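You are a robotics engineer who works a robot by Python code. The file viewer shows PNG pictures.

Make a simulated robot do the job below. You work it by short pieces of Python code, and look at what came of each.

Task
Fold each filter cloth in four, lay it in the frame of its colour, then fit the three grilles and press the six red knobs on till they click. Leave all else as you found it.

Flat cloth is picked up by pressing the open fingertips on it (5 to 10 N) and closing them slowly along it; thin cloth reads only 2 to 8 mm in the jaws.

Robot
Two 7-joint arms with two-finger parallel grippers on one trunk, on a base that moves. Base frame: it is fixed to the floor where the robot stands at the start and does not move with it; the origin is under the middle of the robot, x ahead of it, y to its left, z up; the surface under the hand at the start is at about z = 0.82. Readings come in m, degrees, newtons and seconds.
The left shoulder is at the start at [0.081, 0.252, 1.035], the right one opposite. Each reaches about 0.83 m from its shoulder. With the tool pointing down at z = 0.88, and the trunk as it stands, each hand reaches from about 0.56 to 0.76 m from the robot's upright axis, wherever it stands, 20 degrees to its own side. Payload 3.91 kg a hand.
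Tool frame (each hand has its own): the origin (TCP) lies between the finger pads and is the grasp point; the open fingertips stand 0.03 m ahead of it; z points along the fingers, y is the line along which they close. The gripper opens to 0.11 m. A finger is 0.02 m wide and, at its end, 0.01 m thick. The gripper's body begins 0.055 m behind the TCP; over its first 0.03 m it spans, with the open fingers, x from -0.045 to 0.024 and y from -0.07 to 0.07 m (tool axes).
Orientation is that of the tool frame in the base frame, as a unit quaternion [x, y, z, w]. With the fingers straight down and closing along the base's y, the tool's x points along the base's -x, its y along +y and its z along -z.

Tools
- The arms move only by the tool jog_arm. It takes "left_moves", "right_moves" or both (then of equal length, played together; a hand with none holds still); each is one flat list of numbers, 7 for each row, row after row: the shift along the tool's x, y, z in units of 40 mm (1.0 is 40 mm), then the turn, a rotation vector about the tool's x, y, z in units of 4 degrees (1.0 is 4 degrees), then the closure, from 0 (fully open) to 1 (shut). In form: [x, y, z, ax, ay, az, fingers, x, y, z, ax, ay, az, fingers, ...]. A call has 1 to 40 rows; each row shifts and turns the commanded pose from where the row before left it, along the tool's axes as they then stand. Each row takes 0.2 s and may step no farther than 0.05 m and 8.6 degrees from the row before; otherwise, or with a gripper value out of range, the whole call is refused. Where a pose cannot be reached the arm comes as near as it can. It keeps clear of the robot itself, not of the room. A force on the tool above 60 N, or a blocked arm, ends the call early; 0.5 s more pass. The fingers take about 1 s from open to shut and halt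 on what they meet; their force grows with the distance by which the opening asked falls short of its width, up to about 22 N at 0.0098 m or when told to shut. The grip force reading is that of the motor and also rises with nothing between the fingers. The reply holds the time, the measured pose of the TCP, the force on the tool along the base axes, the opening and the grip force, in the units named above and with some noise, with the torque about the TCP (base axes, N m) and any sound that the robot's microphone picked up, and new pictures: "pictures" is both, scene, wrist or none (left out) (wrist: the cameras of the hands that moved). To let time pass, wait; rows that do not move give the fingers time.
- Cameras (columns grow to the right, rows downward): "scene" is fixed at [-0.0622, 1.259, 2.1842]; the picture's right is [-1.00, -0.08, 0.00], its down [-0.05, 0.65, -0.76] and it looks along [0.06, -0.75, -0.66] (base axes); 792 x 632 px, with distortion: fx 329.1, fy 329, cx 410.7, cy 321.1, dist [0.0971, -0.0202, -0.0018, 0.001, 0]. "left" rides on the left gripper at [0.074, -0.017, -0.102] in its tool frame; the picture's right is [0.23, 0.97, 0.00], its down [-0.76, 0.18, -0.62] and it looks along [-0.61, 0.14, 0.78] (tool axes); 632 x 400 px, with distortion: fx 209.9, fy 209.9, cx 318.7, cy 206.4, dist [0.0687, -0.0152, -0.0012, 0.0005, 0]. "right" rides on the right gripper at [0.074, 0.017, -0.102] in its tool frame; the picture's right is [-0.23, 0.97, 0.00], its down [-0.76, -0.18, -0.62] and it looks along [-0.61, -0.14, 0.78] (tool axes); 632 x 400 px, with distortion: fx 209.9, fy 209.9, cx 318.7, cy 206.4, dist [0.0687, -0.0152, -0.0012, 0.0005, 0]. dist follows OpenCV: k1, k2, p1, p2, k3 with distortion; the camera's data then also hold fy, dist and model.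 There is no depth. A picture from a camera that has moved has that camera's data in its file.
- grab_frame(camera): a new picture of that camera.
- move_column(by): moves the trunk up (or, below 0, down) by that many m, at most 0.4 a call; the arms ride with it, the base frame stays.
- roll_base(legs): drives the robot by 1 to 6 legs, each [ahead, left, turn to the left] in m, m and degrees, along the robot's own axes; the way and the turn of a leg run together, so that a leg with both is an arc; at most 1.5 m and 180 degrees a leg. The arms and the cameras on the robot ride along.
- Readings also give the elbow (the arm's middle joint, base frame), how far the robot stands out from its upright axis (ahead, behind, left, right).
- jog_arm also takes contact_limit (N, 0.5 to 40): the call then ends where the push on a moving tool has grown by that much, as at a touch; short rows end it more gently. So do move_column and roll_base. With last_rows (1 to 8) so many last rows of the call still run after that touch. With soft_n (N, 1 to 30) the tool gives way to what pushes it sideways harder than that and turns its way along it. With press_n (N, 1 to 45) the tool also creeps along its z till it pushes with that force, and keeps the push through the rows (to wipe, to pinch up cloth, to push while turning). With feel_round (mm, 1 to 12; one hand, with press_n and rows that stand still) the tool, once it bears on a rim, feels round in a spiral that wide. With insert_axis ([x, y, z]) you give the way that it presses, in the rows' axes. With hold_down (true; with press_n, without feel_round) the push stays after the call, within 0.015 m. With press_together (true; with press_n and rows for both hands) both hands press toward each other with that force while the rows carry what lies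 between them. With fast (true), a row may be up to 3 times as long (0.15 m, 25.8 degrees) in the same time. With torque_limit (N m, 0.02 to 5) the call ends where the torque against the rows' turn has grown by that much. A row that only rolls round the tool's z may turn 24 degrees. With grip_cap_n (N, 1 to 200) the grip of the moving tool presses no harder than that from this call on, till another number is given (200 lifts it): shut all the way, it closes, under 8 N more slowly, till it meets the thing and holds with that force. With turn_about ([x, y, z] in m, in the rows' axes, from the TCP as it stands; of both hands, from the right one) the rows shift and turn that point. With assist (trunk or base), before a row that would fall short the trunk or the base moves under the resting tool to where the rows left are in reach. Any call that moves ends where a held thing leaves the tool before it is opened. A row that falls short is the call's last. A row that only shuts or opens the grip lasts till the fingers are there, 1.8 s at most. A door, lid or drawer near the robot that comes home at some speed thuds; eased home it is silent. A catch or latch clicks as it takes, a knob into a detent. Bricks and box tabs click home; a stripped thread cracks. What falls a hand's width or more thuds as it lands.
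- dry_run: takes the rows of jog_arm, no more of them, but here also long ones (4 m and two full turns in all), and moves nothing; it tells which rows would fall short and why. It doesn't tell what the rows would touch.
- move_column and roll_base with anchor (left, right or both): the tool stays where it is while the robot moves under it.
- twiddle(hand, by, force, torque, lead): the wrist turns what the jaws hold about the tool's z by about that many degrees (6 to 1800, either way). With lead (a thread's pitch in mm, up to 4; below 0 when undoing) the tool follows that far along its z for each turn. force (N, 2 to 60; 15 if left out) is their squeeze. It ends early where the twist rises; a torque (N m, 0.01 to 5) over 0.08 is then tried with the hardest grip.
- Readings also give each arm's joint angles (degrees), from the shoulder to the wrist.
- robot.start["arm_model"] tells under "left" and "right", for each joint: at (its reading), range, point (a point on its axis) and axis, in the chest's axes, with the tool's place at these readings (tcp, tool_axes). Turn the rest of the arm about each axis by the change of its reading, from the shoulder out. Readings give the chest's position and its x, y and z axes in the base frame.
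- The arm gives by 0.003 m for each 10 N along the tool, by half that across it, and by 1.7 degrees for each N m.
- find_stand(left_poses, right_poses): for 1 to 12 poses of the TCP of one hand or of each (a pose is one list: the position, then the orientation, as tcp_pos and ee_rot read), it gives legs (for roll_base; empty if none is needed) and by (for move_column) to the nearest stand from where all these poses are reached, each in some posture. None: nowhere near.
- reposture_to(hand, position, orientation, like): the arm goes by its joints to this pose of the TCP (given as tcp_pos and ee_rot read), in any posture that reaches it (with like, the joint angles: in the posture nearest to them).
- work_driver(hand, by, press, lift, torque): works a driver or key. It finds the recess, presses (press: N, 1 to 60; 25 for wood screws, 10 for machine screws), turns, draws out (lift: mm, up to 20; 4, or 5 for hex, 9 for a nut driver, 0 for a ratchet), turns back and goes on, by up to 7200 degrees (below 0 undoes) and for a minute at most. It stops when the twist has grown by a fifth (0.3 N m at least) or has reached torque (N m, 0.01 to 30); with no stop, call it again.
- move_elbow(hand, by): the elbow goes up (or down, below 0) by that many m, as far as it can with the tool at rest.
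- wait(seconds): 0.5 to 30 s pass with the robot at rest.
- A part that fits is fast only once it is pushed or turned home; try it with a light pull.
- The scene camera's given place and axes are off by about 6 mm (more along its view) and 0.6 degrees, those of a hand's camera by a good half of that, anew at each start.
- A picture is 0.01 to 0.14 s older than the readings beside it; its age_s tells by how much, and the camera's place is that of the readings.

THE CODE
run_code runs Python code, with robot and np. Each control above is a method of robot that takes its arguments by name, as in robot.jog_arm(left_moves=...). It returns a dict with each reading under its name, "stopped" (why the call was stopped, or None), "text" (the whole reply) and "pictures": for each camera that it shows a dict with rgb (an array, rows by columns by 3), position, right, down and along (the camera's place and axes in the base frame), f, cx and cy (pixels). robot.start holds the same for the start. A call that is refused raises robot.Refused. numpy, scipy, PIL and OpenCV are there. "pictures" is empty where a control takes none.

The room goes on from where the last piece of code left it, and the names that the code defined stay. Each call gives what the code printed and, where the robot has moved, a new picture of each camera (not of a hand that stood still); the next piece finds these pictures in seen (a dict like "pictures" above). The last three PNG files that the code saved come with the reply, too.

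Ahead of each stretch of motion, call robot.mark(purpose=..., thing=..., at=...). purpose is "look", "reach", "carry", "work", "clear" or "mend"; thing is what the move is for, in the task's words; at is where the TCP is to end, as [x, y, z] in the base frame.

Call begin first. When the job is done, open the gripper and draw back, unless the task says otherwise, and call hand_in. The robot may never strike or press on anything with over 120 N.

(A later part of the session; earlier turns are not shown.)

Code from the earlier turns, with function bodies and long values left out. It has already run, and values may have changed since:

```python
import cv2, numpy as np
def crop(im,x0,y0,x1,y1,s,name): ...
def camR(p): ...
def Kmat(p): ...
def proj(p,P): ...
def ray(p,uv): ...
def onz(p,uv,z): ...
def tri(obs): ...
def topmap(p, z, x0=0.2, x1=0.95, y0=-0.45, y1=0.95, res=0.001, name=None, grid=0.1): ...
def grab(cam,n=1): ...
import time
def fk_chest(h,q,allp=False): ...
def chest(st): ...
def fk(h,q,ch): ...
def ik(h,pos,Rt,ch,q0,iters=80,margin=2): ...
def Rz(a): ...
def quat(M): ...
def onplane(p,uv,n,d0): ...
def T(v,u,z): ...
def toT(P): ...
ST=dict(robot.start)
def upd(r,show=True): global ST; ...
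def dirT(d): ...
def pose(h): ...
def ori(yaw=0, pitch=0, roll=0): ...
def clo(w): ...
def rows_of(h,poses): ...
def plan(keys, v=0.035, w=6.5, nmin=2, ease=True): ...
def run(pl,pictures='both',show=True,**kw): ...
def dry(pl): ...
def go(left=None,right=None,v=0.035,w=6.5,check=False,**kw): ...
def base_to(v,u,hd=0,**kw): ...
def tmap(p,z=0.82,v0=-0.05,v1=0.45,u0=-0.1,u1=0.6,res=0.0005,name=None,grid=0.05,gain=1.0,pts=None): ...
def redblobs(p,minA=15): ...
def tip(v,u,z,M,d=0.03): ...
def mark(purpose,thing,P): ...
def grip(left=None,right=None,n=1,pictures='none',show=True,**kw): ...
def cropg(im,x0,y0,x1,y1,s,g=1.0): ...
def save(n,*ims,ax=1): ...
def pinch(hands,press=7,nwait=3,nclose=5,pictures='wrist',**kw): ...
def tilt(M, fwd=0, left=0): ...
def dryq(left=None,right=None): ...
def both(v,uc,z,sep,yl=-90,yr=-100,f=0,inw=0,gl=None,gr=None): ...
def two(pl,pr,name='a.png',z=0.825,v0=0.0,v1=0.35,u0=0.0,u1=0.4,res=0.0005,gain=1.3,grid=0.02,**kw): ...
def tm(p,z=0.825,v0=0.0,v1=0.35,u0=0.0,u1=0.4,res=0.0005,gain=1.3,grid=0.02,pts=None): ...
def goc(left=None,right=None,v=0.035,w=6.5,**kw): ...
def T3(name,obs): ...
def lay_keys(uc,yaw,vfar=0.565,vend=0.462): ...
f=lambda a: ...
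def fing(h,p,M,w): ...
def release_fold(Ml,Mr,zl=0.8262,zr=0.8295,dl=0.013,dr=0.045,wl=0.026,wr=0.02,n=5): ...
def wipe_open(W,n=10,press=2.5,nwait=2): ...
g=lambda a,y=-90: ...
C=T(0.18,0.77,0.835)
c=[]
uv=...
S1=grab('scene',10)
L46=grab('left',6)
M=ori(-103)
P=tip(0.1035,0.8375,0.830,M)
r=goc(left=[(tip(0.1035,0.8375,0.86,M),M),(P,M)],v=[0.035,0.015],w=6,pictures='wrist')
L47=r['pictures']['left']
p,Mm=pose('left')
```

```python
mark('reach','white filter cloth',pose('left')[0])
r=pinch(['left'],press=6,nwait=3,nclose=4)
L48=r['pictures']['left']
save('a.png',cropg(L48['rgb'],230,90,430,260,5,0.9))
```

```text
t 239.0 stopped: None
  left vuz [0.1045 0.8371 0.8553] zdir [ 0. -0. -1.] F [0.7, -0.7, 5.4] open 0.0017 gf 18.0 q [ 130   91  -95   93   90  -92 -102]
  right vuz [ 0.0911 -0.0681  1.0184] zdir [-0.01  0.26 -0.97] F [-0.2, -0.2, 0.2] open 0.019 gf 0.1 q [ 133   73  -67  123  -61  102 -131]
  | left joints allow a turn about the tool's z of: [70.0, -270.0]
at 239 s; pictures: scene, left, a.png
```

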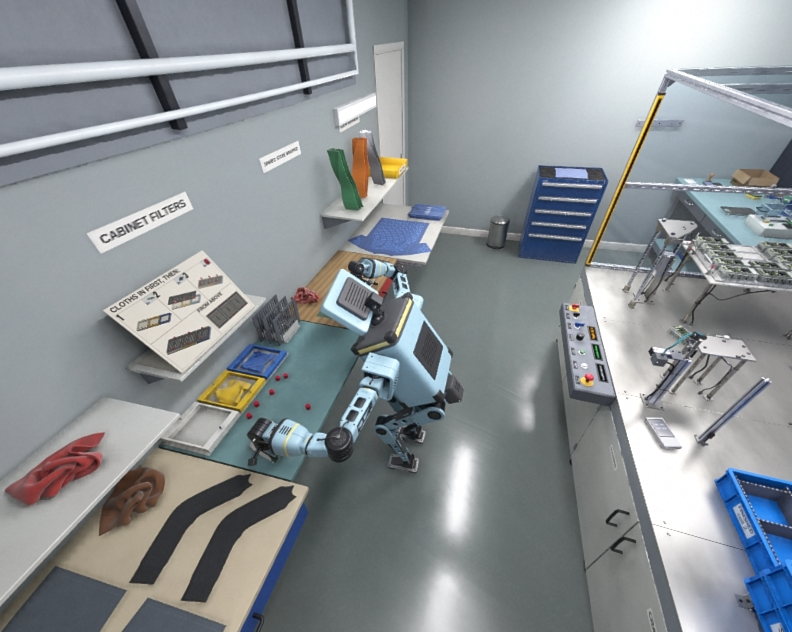

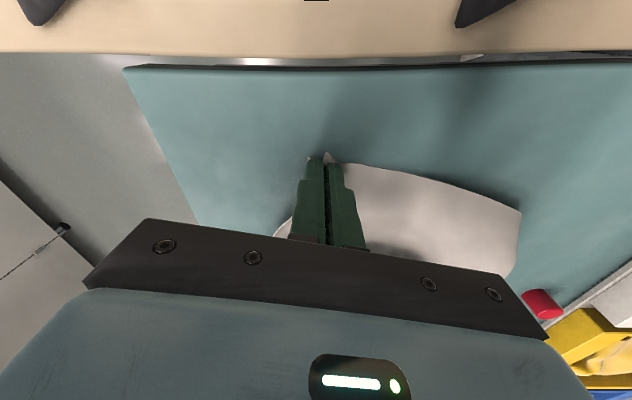

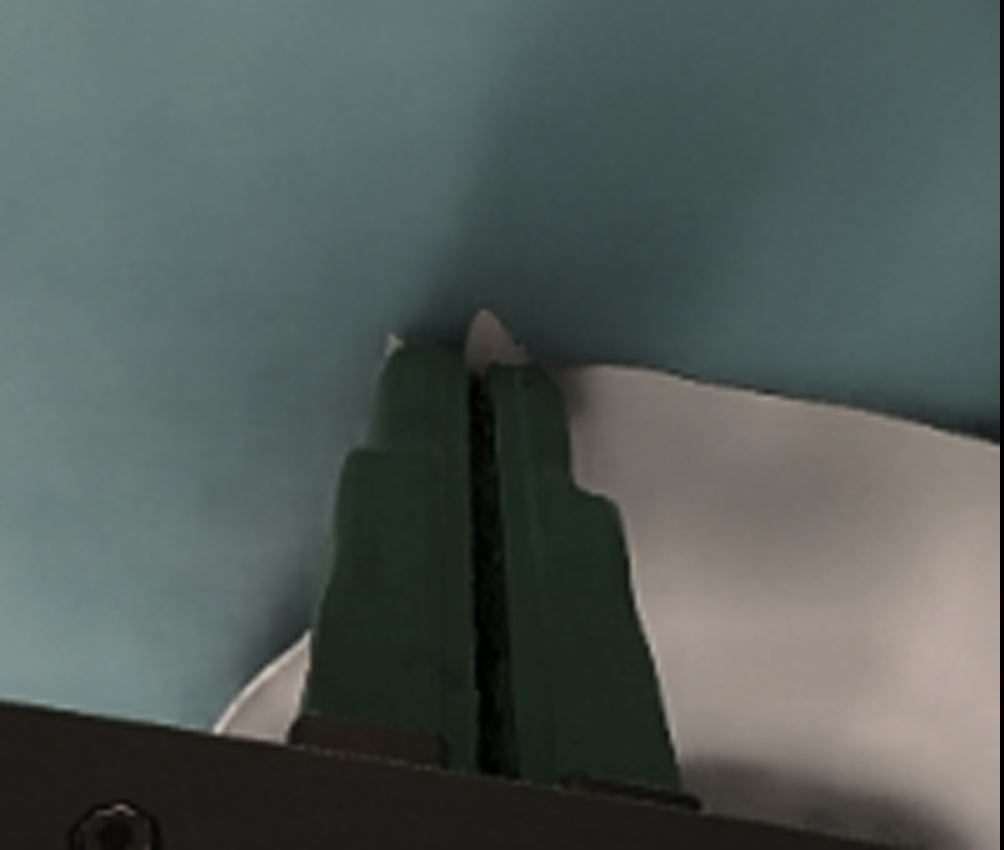

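```python
Ml=ori(-150); Mr=tilt(ori(-5),0,58)
P=tip(0.19,0.14,1.18,Ml)
mark('carry','white filter cloth',P)
pr0,Mr0=pose('right')
Lk=[(tip(0.125,0.825,0.92,ori(-103)),ori(-103)),(tip(0.18,0.77,1.12,ori(-108)),ori(-108)),(tip(0.20,0.68,1.19,ori(-115)),ori(-115)),(tip(0.21,0.40,1.19,ori(-133)),ori(-133)),(P,Ml)]
Rk=[(pr0,Mr0),(pr0,Mr0),(pr0,Mr0),(tip(0.10,-0.06,0.985,tilt(ori(2),0,38)),tilt(ori(2),0,38)),(tip(0.11,-0.06,0.98,Mr),Mr)]
r=goc(left=Lk,right=Rk,v=[0.03,0.038,0.038,0.04,0.036],w=6)
L49=grab('left',3); R42=grab('right',5); S2=grab('scene',5)
uv=proj(S2,T(0.19,0.14,1.0))
save('a.png',cropg(R42['rgb'],200,0,632,400,2.5,1.0),cropg(S2['rgb'],int(uv[0])-50,int(uv[1])-70,int(uv[0])+50,int(uv[1])+70,6,1.0))
```

```text
Traceback (most recent call last):
  File "code90", line 8, in <module>
    r=goc(left=Lk,right=Rk,v=[0.03,0.038,0.038,0.04,0.036],w=6)
  File "code45", line 7, in goc
    if not t.startswith('every'): raise RuntimeError(t)
                                  ^^^^^^^^^^^^^^^^^^^^^
RuntimeError: left hand would fall short: row 17, 18, 19, 20, 21, 22, 23, 24, 25, 26, 27, 28 (row 17: joint 2, 6 at its end (1 is at the shoulder); short by 0.007 m and 0.0 degrees; the last pose is in reach with the trunk moved by 0.15 m; with assist the robot looks for a place from which the rows are in reach)
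at 239 s; pictures: scene
```

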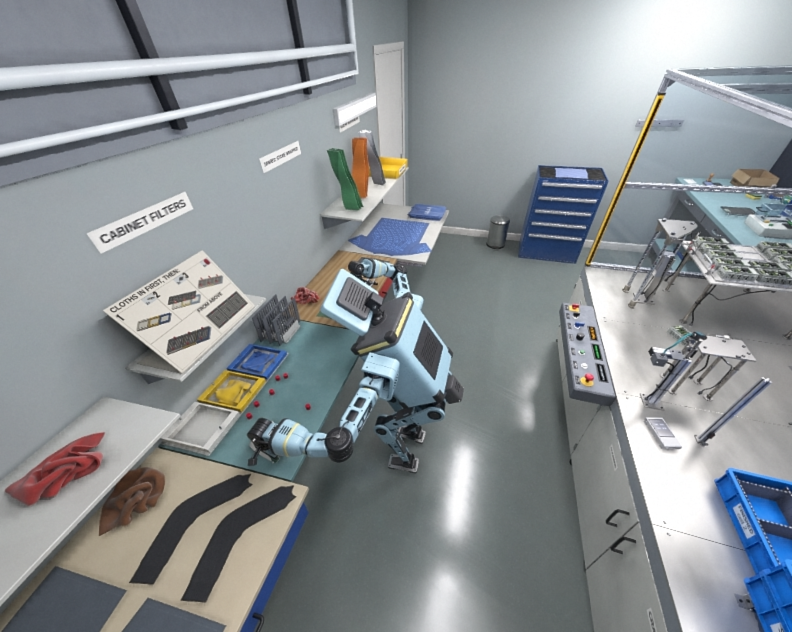

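```python
import linecache
ks=[k for k in linecache.cache if k.startswith('code')]
ks=sorted(ks,key=lambda s:int(s[4:]))
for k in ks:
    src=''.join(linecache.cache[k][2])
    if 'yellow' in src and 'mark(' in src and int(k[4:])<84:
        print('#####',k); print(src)
```

```text
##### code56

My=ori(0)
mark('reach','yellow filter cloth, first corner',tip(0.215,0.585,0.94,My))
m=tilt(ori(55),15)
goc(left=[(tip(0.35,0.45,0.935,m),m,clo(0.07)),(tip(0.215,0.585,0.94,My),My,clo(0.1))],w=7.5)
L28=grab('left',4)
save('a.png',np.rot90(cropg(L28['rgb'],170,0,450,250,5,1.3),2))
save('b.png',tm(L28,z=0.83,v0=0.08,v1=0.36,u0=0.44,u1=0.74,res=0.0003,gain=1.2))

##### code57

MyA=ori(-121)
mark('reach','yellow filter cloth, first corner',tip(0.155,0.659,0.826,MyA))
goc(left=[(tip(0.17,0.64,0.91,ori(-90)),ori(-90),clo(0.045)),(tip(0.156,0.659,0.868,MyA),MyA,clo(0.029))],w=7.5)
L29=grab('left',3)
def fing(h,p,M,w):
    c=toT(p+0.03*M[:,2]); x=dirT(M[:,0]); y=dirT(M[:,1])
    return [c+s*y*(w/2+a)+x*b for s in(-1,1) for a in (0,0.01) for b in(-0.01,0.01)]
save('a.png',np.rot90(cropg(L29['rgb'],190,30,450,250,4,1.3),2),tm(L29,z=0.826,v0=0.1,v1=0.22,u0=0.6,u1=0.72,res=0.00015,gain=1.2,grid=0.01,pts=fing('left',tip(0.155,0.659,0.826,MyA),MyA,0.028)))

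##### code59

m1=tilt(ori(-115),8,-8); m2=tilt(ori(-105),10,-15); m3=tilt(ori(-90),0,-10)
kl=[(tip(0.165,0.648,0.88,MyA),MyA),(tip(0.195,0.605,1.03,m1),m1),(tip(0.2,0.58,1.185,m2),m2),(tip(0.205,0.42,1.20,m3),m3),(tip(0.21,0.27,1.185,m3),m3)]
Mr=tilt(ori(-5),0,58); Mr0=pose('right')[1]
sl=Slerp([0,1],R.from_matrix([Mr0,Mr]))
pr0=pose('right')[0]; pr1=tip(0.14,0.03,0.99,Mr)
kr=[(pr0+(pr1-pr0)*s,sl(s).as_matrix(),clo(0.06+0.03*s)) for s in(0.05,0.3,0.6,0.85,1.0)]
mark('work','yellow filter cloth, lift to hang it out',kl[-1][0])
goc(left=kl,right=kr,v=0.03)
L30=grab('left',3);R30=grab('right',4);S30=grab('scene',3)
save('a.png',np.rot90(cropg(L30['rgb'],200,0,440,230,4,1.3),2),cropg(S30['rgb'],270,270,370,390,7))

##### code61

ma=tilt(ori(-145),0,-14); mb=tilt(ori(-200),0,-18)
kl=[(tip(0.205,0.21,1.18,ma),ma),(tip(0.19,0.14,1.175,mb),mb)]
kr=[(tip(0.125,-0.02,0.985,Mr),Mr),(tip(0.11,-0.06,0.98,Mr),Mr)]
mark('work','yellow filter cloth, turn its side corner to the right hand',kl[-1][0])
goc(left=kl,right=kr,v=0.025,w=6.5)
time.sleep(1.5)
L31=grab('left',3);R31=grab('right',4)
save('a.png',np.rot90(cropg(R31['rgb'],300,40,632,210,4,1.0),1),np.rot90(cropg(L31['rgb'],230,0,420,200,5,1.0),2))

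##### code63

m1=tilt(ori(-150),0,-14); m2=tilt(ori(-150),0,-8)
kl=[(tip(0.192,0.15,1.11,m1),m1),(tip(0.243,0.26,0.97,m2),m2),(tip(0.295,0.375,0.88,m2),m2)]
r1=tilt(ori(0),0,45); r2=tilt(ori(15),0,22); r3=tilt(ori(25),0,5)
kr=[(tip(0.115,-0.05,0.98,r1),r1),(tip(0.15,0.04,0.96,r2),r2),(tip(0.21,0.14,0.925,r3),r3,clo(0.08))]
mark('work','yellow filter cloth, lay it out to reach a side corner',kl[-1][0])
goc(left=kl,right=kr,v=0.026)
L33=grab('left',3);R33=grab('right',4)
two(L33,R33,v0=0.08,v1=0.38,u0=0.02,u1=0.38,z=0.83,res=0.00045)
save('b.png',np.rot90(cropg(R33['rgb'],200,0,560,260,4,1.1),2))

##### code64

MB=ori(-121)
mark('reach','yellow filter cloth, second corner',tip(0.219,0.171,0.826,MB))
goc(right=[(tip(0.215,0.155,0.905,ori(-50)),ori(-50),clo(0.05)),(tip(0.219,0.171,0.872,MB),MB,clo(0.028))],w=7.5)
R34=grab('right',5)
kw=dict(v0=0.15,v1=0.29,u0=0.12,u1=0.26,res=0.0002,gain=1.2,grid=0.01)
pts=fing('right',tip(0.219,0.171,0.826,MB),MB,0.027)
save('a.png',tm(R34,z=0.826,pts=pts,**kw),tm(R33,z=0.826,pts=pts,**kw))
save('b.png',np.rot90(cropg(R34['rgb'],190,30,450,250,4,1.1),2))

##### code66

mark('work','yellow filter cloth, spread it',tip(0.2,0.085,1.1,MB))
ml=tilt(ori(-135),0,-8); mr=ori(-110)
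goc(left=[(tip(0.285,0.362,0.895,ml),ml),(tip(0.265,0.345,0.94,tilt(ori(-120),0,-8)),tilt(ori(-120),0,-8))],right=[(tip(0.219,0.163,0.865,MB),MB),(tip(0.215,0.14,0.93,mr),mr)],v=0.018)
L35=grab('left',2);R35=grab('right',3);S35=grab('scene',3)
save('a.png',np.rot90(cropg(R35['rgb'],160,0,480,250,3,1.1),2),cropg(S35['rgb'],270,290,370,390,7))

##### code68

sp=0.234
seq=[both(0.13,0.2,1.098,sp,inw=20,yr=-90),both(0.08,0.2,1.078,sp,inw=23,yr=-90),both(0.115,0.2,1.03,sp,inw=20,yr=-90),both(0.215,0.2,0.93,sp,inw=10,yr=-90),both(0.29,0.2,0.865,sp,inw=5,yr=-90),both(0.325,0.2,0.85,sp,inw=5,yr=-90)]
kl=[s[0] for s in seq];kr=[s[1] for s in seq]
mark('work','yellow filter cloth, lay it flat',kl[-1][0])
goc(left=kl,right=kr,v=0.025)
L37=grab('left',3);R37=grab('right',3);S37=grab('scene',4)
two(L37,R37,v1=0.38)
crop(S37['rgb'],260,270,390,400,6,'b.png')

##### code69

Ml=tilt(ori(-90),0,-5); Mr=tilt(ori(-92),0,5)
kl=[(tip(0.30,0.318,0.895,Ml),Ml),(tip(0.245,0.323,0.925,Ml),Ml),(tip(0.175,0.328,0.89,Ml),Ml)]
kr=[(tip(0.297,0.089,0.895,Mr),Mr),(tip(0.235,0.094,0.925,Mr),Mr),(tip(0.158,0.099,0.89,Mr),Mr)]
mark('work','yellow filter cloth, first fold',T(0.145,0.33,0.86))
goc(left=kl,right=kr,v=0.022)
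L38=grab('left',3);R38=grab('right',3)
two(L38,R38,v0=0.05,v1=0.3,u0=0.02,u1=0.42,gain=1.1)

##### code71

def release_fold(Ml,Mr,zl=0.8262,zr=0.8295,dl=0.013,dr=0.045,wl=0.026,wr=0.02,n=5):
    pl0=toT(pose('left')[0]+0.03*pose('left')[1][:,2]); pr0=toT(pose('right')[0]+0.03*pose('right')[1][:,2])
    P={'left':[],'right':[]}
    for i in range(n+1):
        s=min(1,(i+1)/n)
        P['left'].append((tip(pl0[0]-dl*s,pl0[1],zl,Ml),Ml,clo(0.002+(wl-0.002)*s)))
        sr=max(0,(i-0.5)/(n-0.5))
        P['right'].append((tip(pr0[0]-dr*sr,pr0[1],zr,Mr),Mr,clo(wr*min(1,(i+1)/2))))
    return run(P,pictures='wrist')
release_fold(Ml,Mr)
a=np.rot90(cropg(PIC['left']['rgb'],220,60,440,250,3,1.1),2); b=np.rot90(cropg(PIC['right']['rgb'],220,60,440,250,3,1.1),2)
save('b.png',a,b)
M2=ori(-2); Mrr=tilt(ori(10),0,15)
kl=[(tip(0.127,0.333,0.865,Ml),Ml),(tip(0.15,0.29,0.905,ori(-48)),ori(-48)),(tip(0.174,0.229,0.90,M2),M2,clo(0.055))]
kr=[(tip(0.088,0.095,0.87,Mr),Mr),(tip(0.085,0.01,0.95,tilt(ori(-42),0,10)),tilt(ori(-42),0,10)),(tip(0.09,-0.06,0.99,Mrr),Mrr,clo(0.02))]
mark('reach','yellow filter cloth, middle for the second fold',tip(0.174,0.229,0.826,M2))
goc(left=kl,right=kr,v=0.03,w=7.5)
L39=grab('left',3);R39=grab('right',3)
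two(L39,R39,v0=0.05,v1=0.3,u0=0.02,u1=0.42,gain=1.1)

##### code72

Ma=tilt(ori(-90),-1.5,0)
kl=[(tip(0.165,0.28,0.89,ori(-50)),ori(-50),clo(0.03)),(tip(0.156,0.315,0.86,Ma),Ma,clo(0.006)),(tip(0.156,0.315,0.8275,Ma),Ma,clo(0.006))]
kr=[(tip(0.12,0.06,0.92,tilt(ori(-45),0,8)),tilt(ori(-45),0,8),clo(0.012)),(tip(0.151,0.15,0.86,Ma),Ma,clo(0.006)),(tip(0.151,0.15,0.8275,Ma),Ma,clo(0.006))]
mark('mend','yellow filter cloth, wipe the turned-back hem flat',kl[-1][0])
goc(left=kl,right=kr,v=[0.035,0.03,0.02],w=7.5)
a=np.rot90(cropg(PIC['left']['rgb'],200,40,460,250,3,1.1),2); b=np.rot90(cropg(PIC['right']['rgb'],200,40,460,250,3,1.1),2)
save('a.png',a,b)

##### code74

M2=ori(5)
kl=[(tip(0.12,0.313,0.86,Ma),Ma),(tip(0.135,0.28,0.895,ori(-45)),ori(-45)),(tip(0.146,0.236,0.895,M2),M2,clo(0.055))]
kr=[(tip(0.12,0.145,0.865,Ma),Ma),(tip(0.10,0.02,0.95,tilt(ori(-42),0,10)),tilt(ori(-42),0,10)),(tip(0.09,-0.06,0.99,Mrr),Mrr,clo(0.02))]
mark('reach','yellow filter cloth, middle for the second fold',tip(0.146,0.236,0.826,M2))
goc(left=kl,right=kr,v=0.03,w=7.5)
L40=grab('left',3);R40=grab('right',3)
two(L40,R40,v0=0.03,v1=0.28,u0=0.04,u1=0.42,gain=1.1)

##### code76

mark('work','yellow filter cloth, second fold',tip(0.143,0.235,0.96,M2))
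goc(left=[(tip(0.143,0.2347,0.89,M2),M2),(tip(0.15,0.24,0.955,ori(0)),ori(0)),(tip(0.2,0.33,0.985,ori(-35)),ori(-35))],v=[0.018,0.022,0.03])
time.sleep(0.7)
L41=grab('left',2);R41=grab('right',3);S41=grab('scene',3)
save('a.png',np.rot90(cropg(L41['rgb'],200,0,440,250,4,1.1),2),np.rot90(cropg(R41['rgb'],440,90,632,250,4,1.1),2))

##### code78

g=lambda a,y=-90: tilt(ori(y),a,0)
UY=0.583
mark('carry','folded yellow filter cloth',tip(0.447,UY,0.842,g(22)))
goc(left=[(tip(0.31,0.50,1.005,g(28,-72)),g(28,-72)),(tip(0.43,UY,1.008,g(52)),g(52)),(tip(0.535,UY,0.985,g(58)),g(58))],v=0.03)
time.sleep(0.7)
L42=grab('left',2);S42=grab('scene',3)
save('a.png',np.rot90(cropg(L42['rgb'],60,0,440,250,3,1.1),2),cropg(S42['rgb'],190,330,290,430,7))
at 239 s; pictures: none, as the robot has not moved
```

```python
m0=ori(-103); m1=tilt(ori(-108),10,0); m2=tilt(ori(-112),14,-10); m3=tilt(ori(-128),4,-14); Ml=tilt(ori(-150),0,-16)
Mr=tilt(ori(-5),0,58)
P=tip(0.195,0.15,1.178,Ml)
pr0,Mr0=pose('right')
Lk=[(tip(0.125,0.825,0.92,m0),m0),(tip(0.18,0.77,1.11,m1),m1),(tip(0.20,0.67,1.19,m2),m2),(tip(0.21,0.40,1.195,m3),m3),(P,Ml)]
mm=tilt(ori(2),0,38)
Rk=[(pr0,Mr0),(pr0,Mr0),(pr0,Mr0),(tip(0.10,-0.06,0.985,mm),mm,clo(0.04)),(tip(0.11,-0.06,0.98,Mr),Mr,clo(0.085))]
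print(dryq(left=Lk,right=Rk))
mark('carry','white filter cloth',P)
r=goc(left=Lk,right=Rk,v=[0.03,0.036,0.036,0.038,0.033],w=6)
time.sleep(1.0)
L49=grab('left',3); R42=grab('right',5); S2=grab('scene',5)
uv=proj(S2,T(0.19,0.14,1.0))
save('a.png',np.rot90(cropg(R42['rgb'],250,20,632,250,3,1.0),1),np.rot90(cropg(L49['rgb'],230,0,420,200,5,1.0),2))
```

```text
left hand would fall short: row 16, 17, 18, 19, 20, 21, 22 (row 16: joint 2 at its end (1 is at the shoulder); short by 0.02 m and 1.0 degrees; another posture of the arm
Traceback (most recent call last):
  File "code92", line 11, in <module>
    r=goc(left=Lk,right=Rk,v=[0.03,0.036,0.036,0.038,0.033],w=6)
  File "code45", line 7, in goc
    if not t.startswith('every'): raise RuntimeError(t)
                                  ^^^^^^^^^^^^^^^^^^^^^
RuntimeError: left hand would fall short: row 20, 21, 22, 23, 24, 25, 26, 27, 28, 29 (row 20: joint 2 at its end (1 is at the shoulder); short by 0.013 m and 1.0 degrees; another posture of the arm reaches the last pose; with assist the robot looks for a place from which the rows are in reach)
at 239 s; pictures: scene
```

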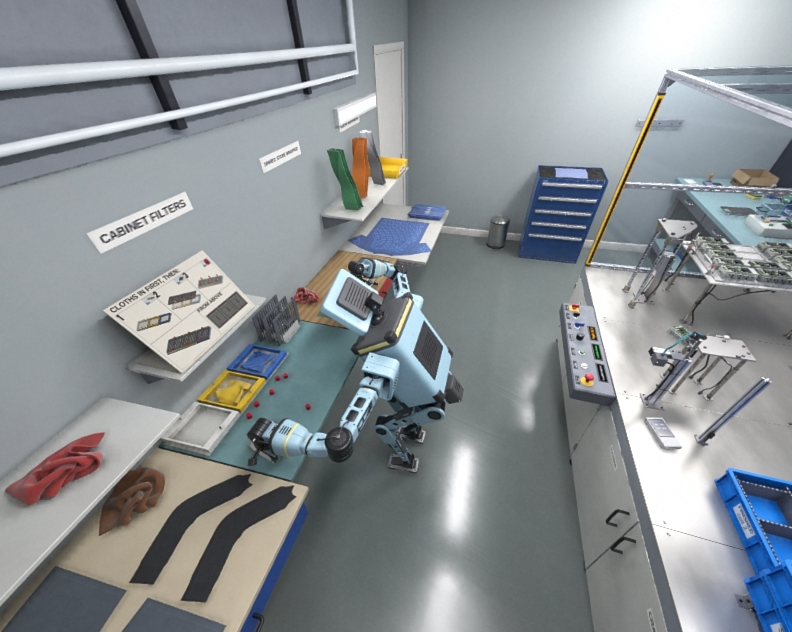

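```python
def dryfull(left=None,right=None,v=0.036,w=6):
    pl=plan({h:k for h,k in(('left',left),('right',right)) if k},v,w)
    N=len(next(iter(pl.values())))
    sub={h:(pl[h] if N<=40 else pl[h][1::2]) for h in pl}
    return N,robot.dry_run(**{h+'_moves':rows_of(h,sub[h]) for h in sub})['text'][:230]
for (f2,l2,f3,l3,f4,l4,v4,u4) in [(14,-10,4,-14,0,-16,0.195,0.15),(14,-20,4,-28,0,-28,0.195,0.15),(25,-10,20,-20,15,-25,0.2,0.15),(0,-10,0,-14,0,-16,0.195,0.15),(25,0,20,-10,10,-16,0.2,0.15),(35,-10,35,-20,25,-30,0.2,0.15)]:
    m2=tilt(ori(-112),f2,l2); m3=tilt(ori(-128),f3,l3); Ml=tilt(ori(-150),f4,l4)
    Lk=[(tip(0.125,0.825,0.92,m0),m0),(tip(0.18,0.77,1.11,m1),m1),(tip(0.20,0.67,1.19,m2),m2),(tip(0.21,0.40,1.195,m3),m3),(tip(v4,u4,1.178,Ml),Ml)]
    print((f2,l2,f3,l3,f4,l4),dryfull(left=Lk))
```

```text
(14, -10, 4, -14, 0, -16) (28, 'left hand would fall short: row 20, 21, 22, 23, 24, 25, 26, 27, 28 (row 20: joint 2 at its end (1 is at the shoulder); short by 0.024 m and 2.0 degrees; another posture of the arm reaches the last pose; with assist the robot looks')
(14, -20, 4, -28, 0, -28) (28, 'every row is in reach')
(25, -10, 20, -20, 15, -25) (28, 'every row is in reach')
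(0, -10, 0, -14, 0, -16) (28, 'left hand would fall short: row 19, 20, 21, 22, 23, 24, 25, 26, 27, 28 (row 19: joint 2 at its end (1 is at the shoulder); short by 0.014 m and 1.0 degrees; another posture of the arm reaches the last pose; with assist the robot l')
(25, 0, 20, -10, 10, -16) (28, 'every row is in reach')
(35, -10, 35, -20, 25, -30) (29, 'every row is in reach')
at 239 s; pictures: scene
```

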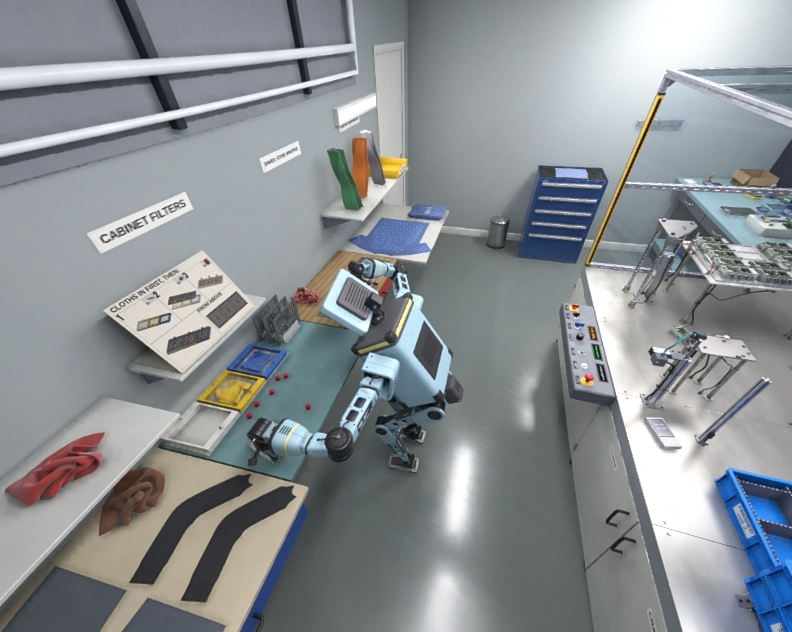

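```python
m2=tilt(ori(-112),24,-4); m3=tilt(ori(-128),19,-15); Ml=tilt(ori(-150),9,-21)
P=tip(0.20,0.15,1.178,Ml)
Lk=[(tip(0.125,0.825,0.92,m0),m0),(tip(0.18,0.77,1.11,m1),m1),(tip(0.20,0.67,1.19,m2),m2),(tip(0.21,0.40,1.195,m3),m3),(P,Ml)]
mark('carry','white filter cloth',P)
r=goc(left=Lk,right=Rk,v=[0.03,0.036,0.036,0.038,0.033],w=6)
time.sleep(1.0)
L49=grab('left',3); R42=grab('right',5); S2=grab('scene',5)
save('a.png',np.rot90(cropg(R42['rgb'],250,20,632,250,3,1.0),1),np.rot90(cropg(L49['rgb'],230,0,420,200,5,1.0),2))
```

```text
t 245.4 stopped: None
  left vuz [0.1932 0.1602 1.2004] zdir [ 0.15 -0.36 -0.92] F [-0.5, -0.2, -0.7] open 0.0017 gf 17.5 q [157   3 -75  65 114 -94 -79]
  right vuz [ 0.1101 -0.0847  0.9963] zdir [-0.    0.85 -0.53] F [-0.1, 0.3, -0.1] open 0.0857 gf 0.1 q [ 116   90  -72  115  -33   74 -152]
  | left joints allow a turn about the tool's z of: [90.0, -130.0]
  | right joints allow a turn about the tool's z of: [320.0, -20.0]
at 247 s; pictures: scene, right, left, a.png
```

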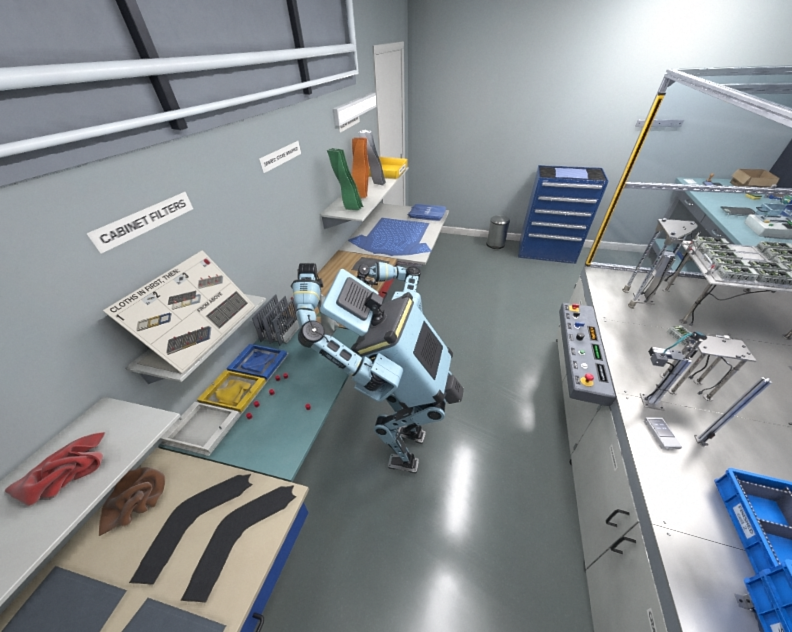

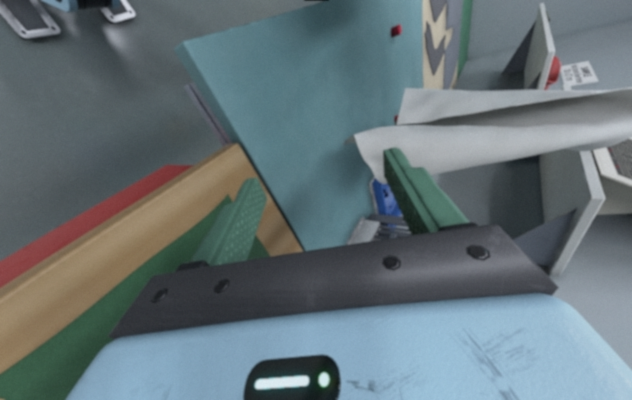

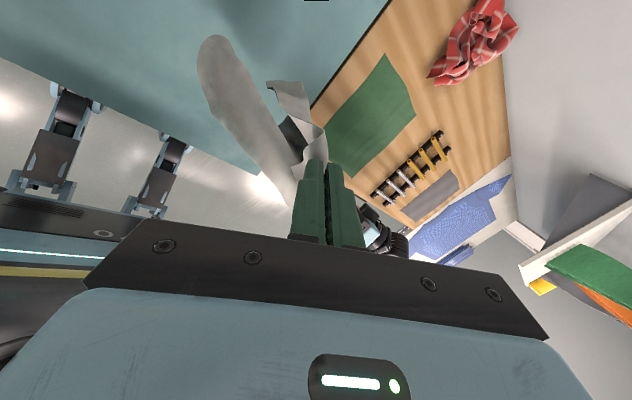

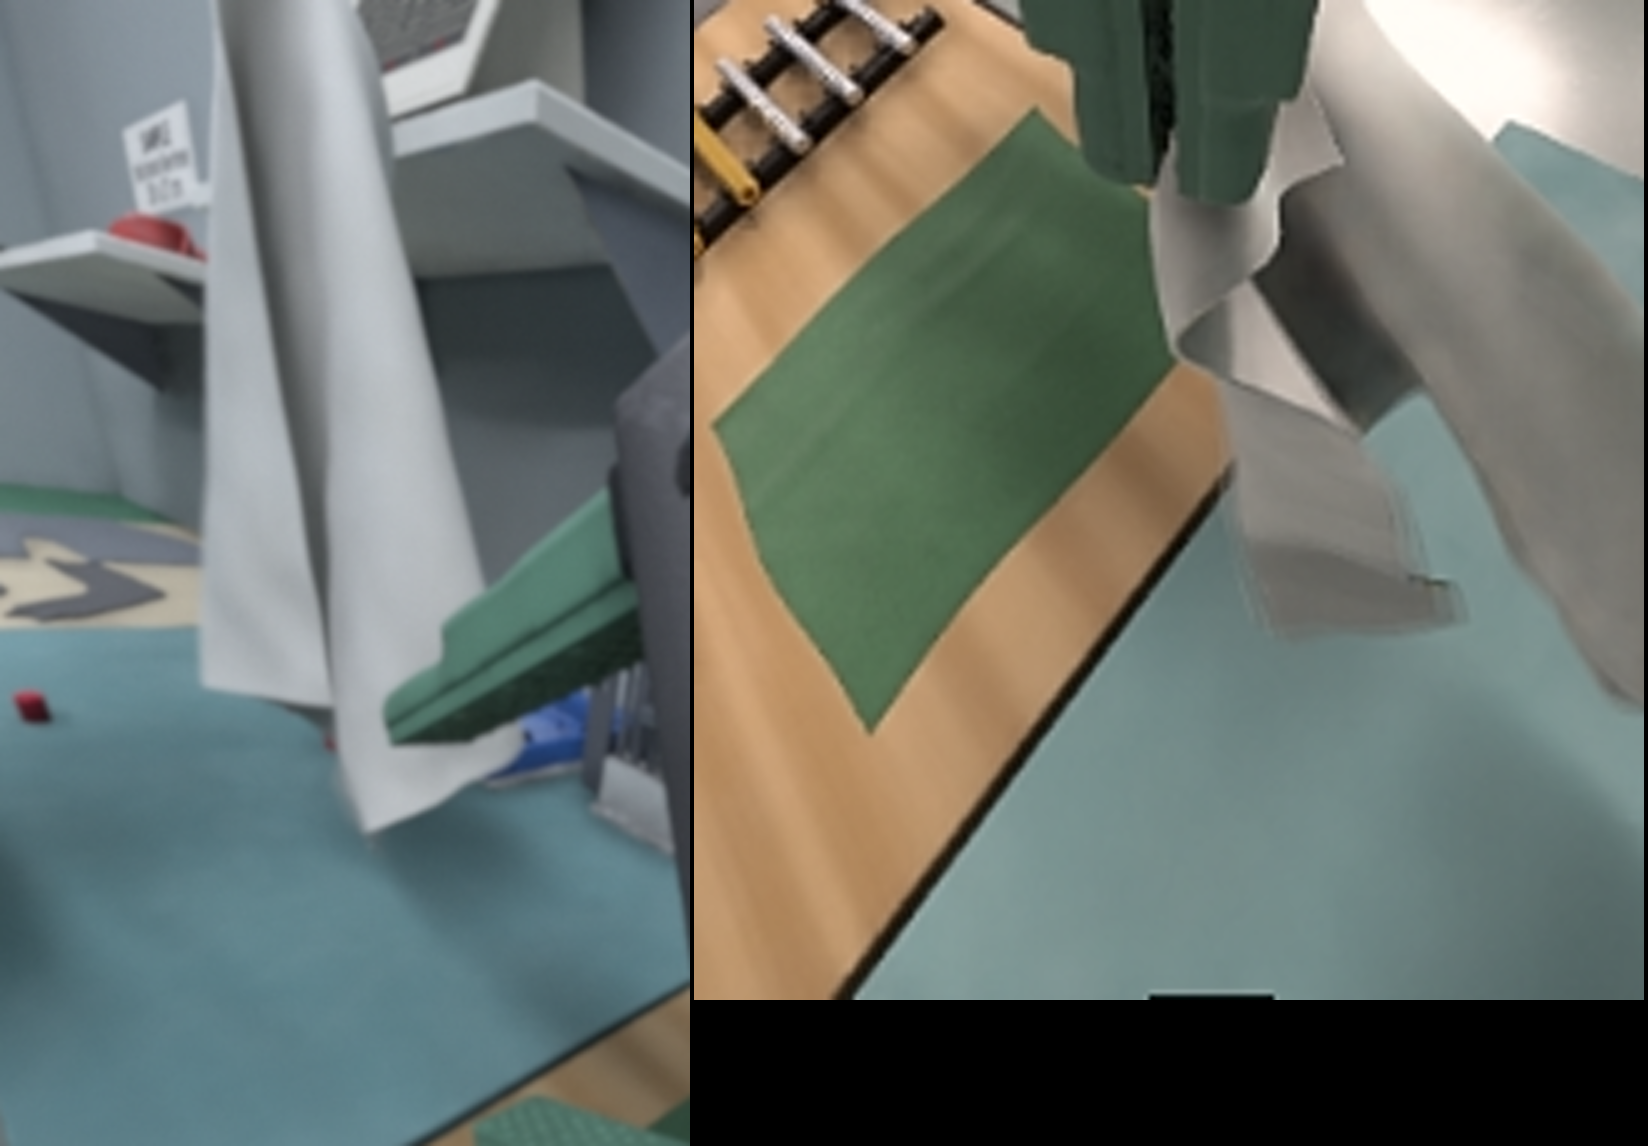

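```python
time.sleep(1.5)
L49=grab('left',2); R42=grab('right',4)
save('a.png',cropg(L49['rgb'],180,10,380,230,5,1.0))
save('b.png',cropg(R42['rgb'],330,50,632,230,4,1.0))
print(toT(L49['position']),toT(R42['position']))
save('c.png',tm(L49,z=0.95,v0=0.05,v1=0.33,u0=0.03,u1=0.31,res=0.0003,gain=1.0))
```

```text
[0.2338 0.247  1.2831] [ 0.0377 -0.1593  1.0694]
at 251 s; pictures: a.png, b.png, c.png
```

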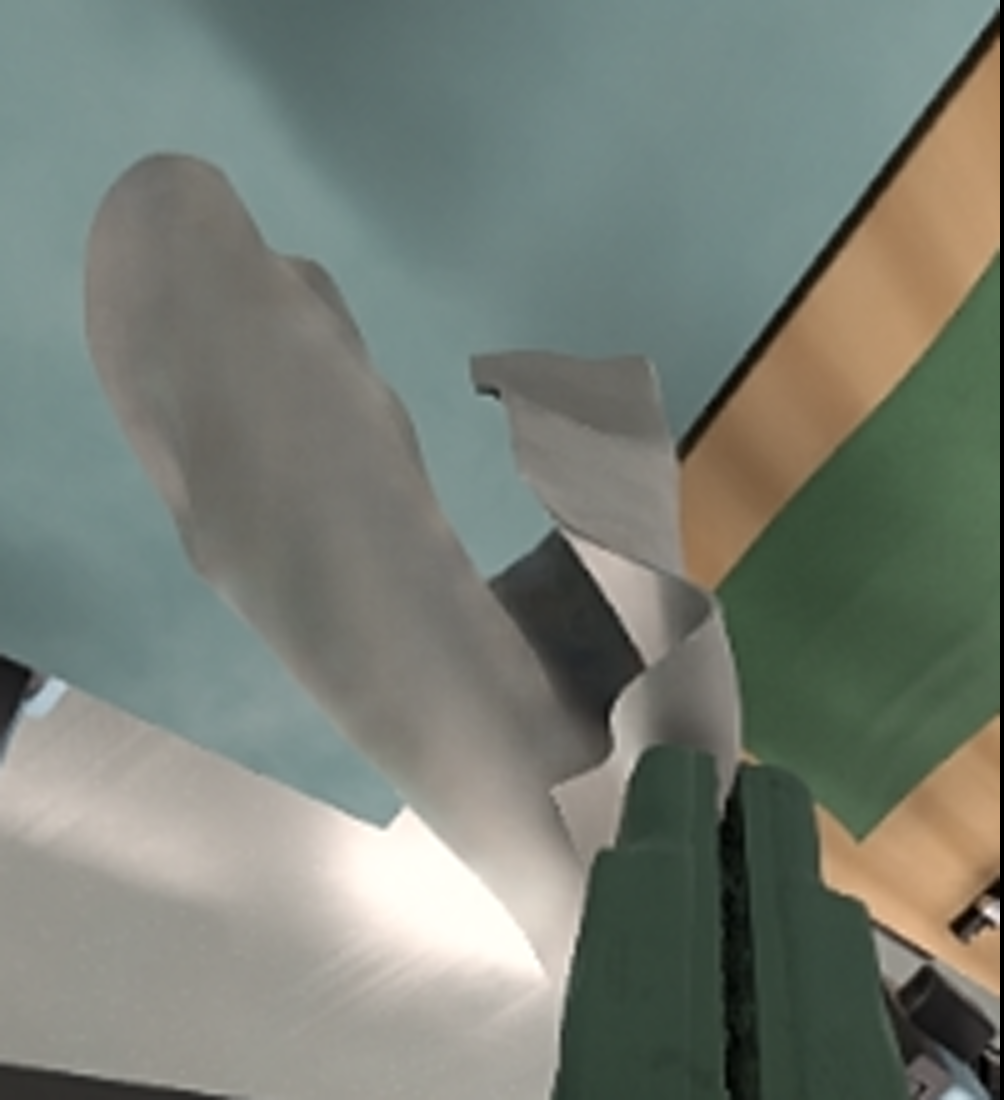

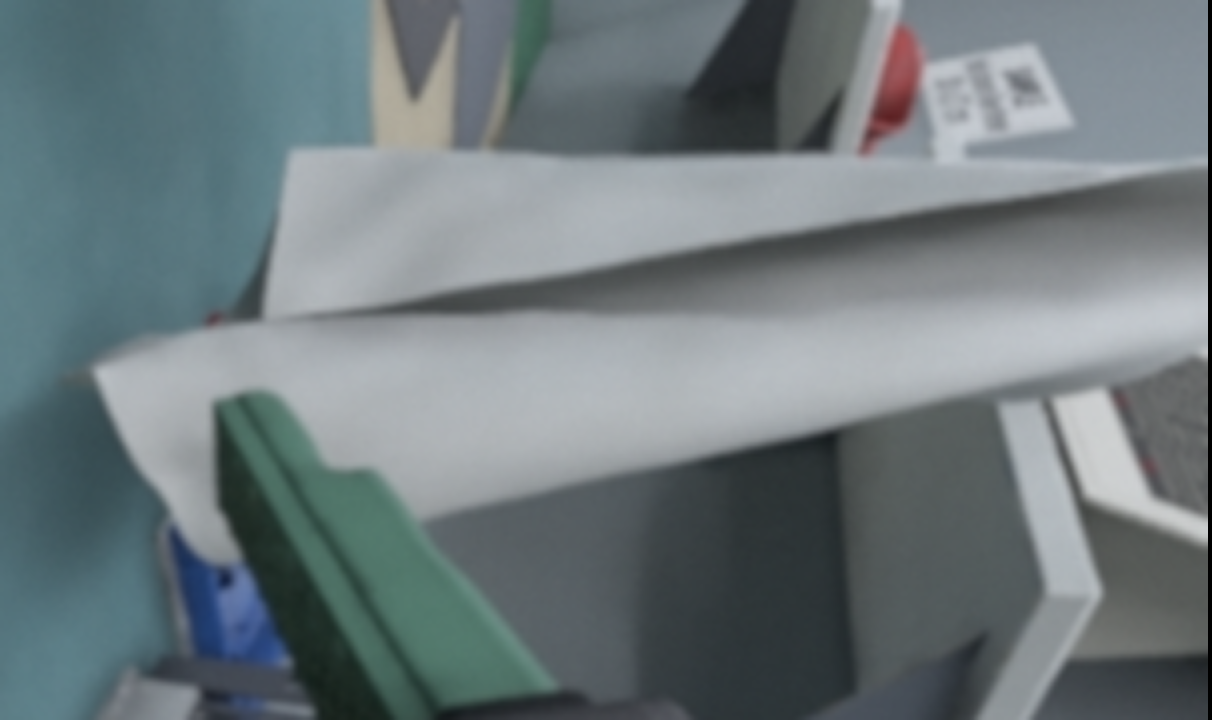

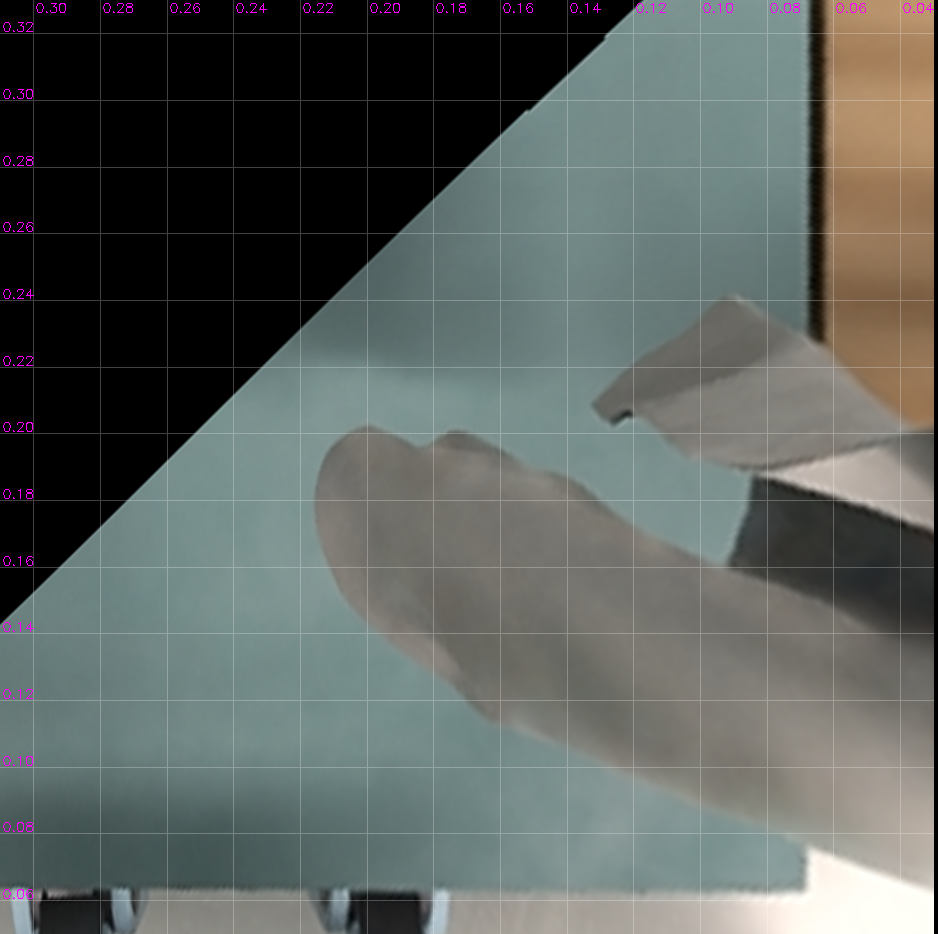

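```python
Lp=lambda x,y:(180+x/5,10+y/5); Rp=lambda x,y:(330+x/4,50+y/4)
im=cropg(L49['rgb'],180,10,380,230,5,1.0).copy()
G=toT(pose('left')[0]+0.03*pose('left')[1][:,2])
for nm,uv,col in [('side',Rp(290,150),(255,0,0)),('low',Rp(95,370),(0,255,0)),('far',Rp(220,567),(0,0,255)),('x',Rp(265,320),(255,255,0))]:
    d=ray(R42,uv)[0]
    for t in np.arange(0.26,0.52,0.02):
        X=R42['position']+d*t; q=proj(L49,X); x=toT(X)
        px=(int((q[0]-180)*5),int((q[1]-10)*5))
        cv2.circle(im,px,4,col,-1); cv2.putText(im,'%.2f'%np.linalg.norm(x-G),(px[0]+6,px[1]),0,0.5,col,1)
        if abs(t-0.36)<0.001 or abs(t-0.42)<0.001 or abs(t-0.3)<0.001: print(nm,round(t,2),x,np.linalg.norm(x-G))
save('a.png',im)
```

```text
side 0.3 [0.1132 0.1187 0.9856] 0.207725838399694
side 0.36 [0.1283 0.1743 0.9689] 0.21689529374798555
side 0.42 [0.1433 0.2299 0.9521] 0.2411163888274585
low 0.3 [0.1565 0.0794 0.932 ] 0.2540935014267256
low 0.36 [0.1803 0.1272 0.9046] 0.2697030750365113
low 0.42 [0.204  0.175  0.8771] 0.29684337604367517
far 0.3 [0.2199 0.0589 0.9735] 0.21999630884662105
far 0.36 [0.2563 0.1025 0.9543] 0.23095798494696704
far 0.42 [0.2927 0.1462 0.9351] 0.255899991628349
x 0.3 [0.155  0.1021 0.9806] 0.20254452969073317
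x 0.36 [0.1784 0.1544 0.9628] 0.2109328886934571
x 0.42 [0.2019 0.2067 0.945 ] 0.23486396181085853
at 251 s; pictures: a.png
```

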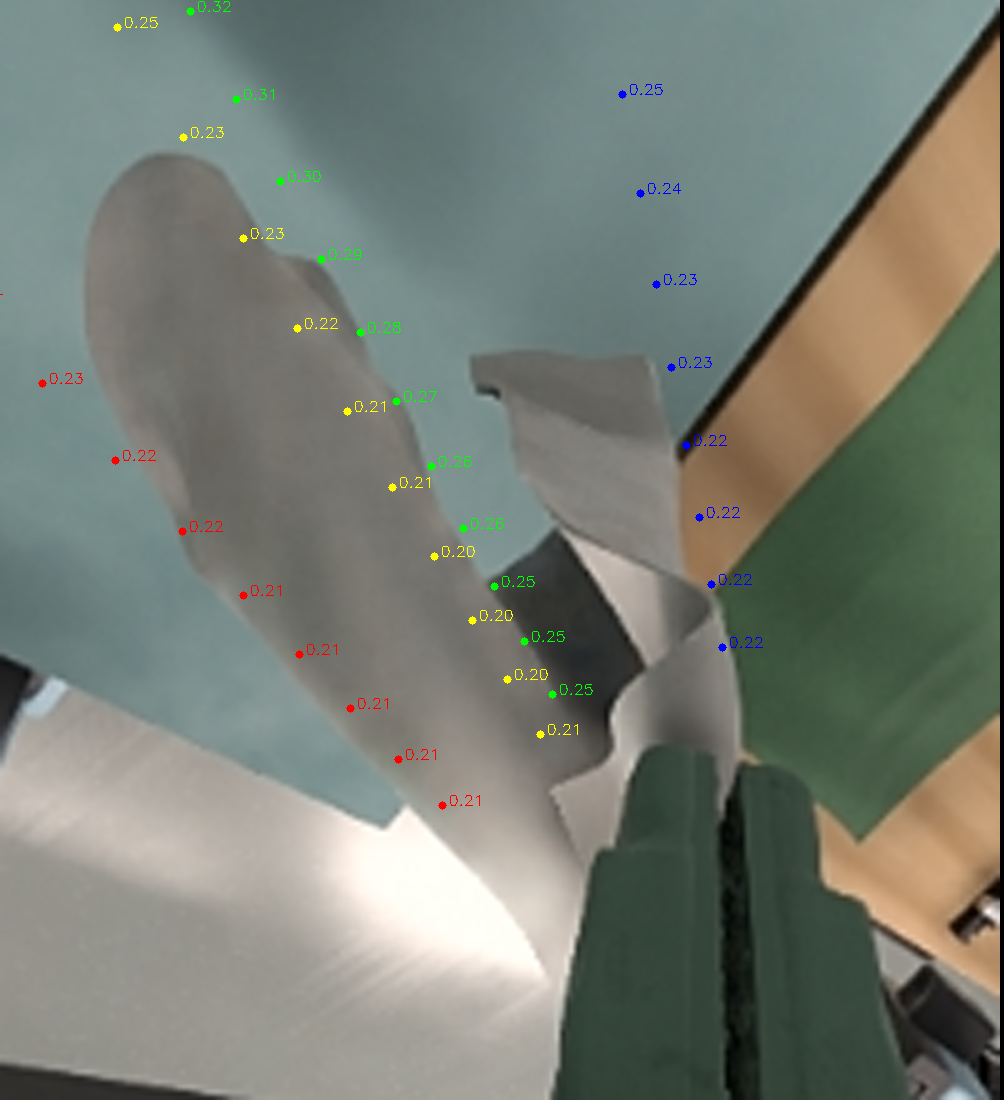

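```python
Ml=tilt(ori(-95),10,-16); Mr=tilt(ori(-90),0,72)
Pl=tip(0.235,0.29,1.178,Ml); Pr=tip(0.18,0.12,0.995,Mr)
mark('reach','white filter cloth, second corner',Pr)
r=goc(left=[(Pl,Ml)],right=[(Pr,Mr,clo(0.055))],v=0.02,w=6)
time.sleep(2.5)
L50=grab('left',2); R43=grab('right',4)
save('a.png',cropg(L50['rgb'],150,10,400,250,4,1.0),cropg(R43['rgb'],200,0,450,240,3,1.0))
```

```text
t 254.2 stopped: None
  left vuz [0.2305 0.2984 1.2066] zdir [ 0.16 -0.27 -0.95] F [-0.2, -0.5, -0.6] open 0.0017 gf 17.3 q [ 160   18  -83   68  118 -100  -37]
  right vuz [0.1808 0.0915 1.0048] zdir [ 0.01  0.95 -0.31] F [-0.1, 0.0, 0.1] open 0.0561 gf 0.1 q [123  65 -84 114 -30  45 -63]
  | left joints allow a turn about the tool's z of: [140.0, -210.0]
  | right joints allow a turn about the tool's z of: [270.0, -130.0]
at 256 s; pictures: scene, right, left, a.png
```

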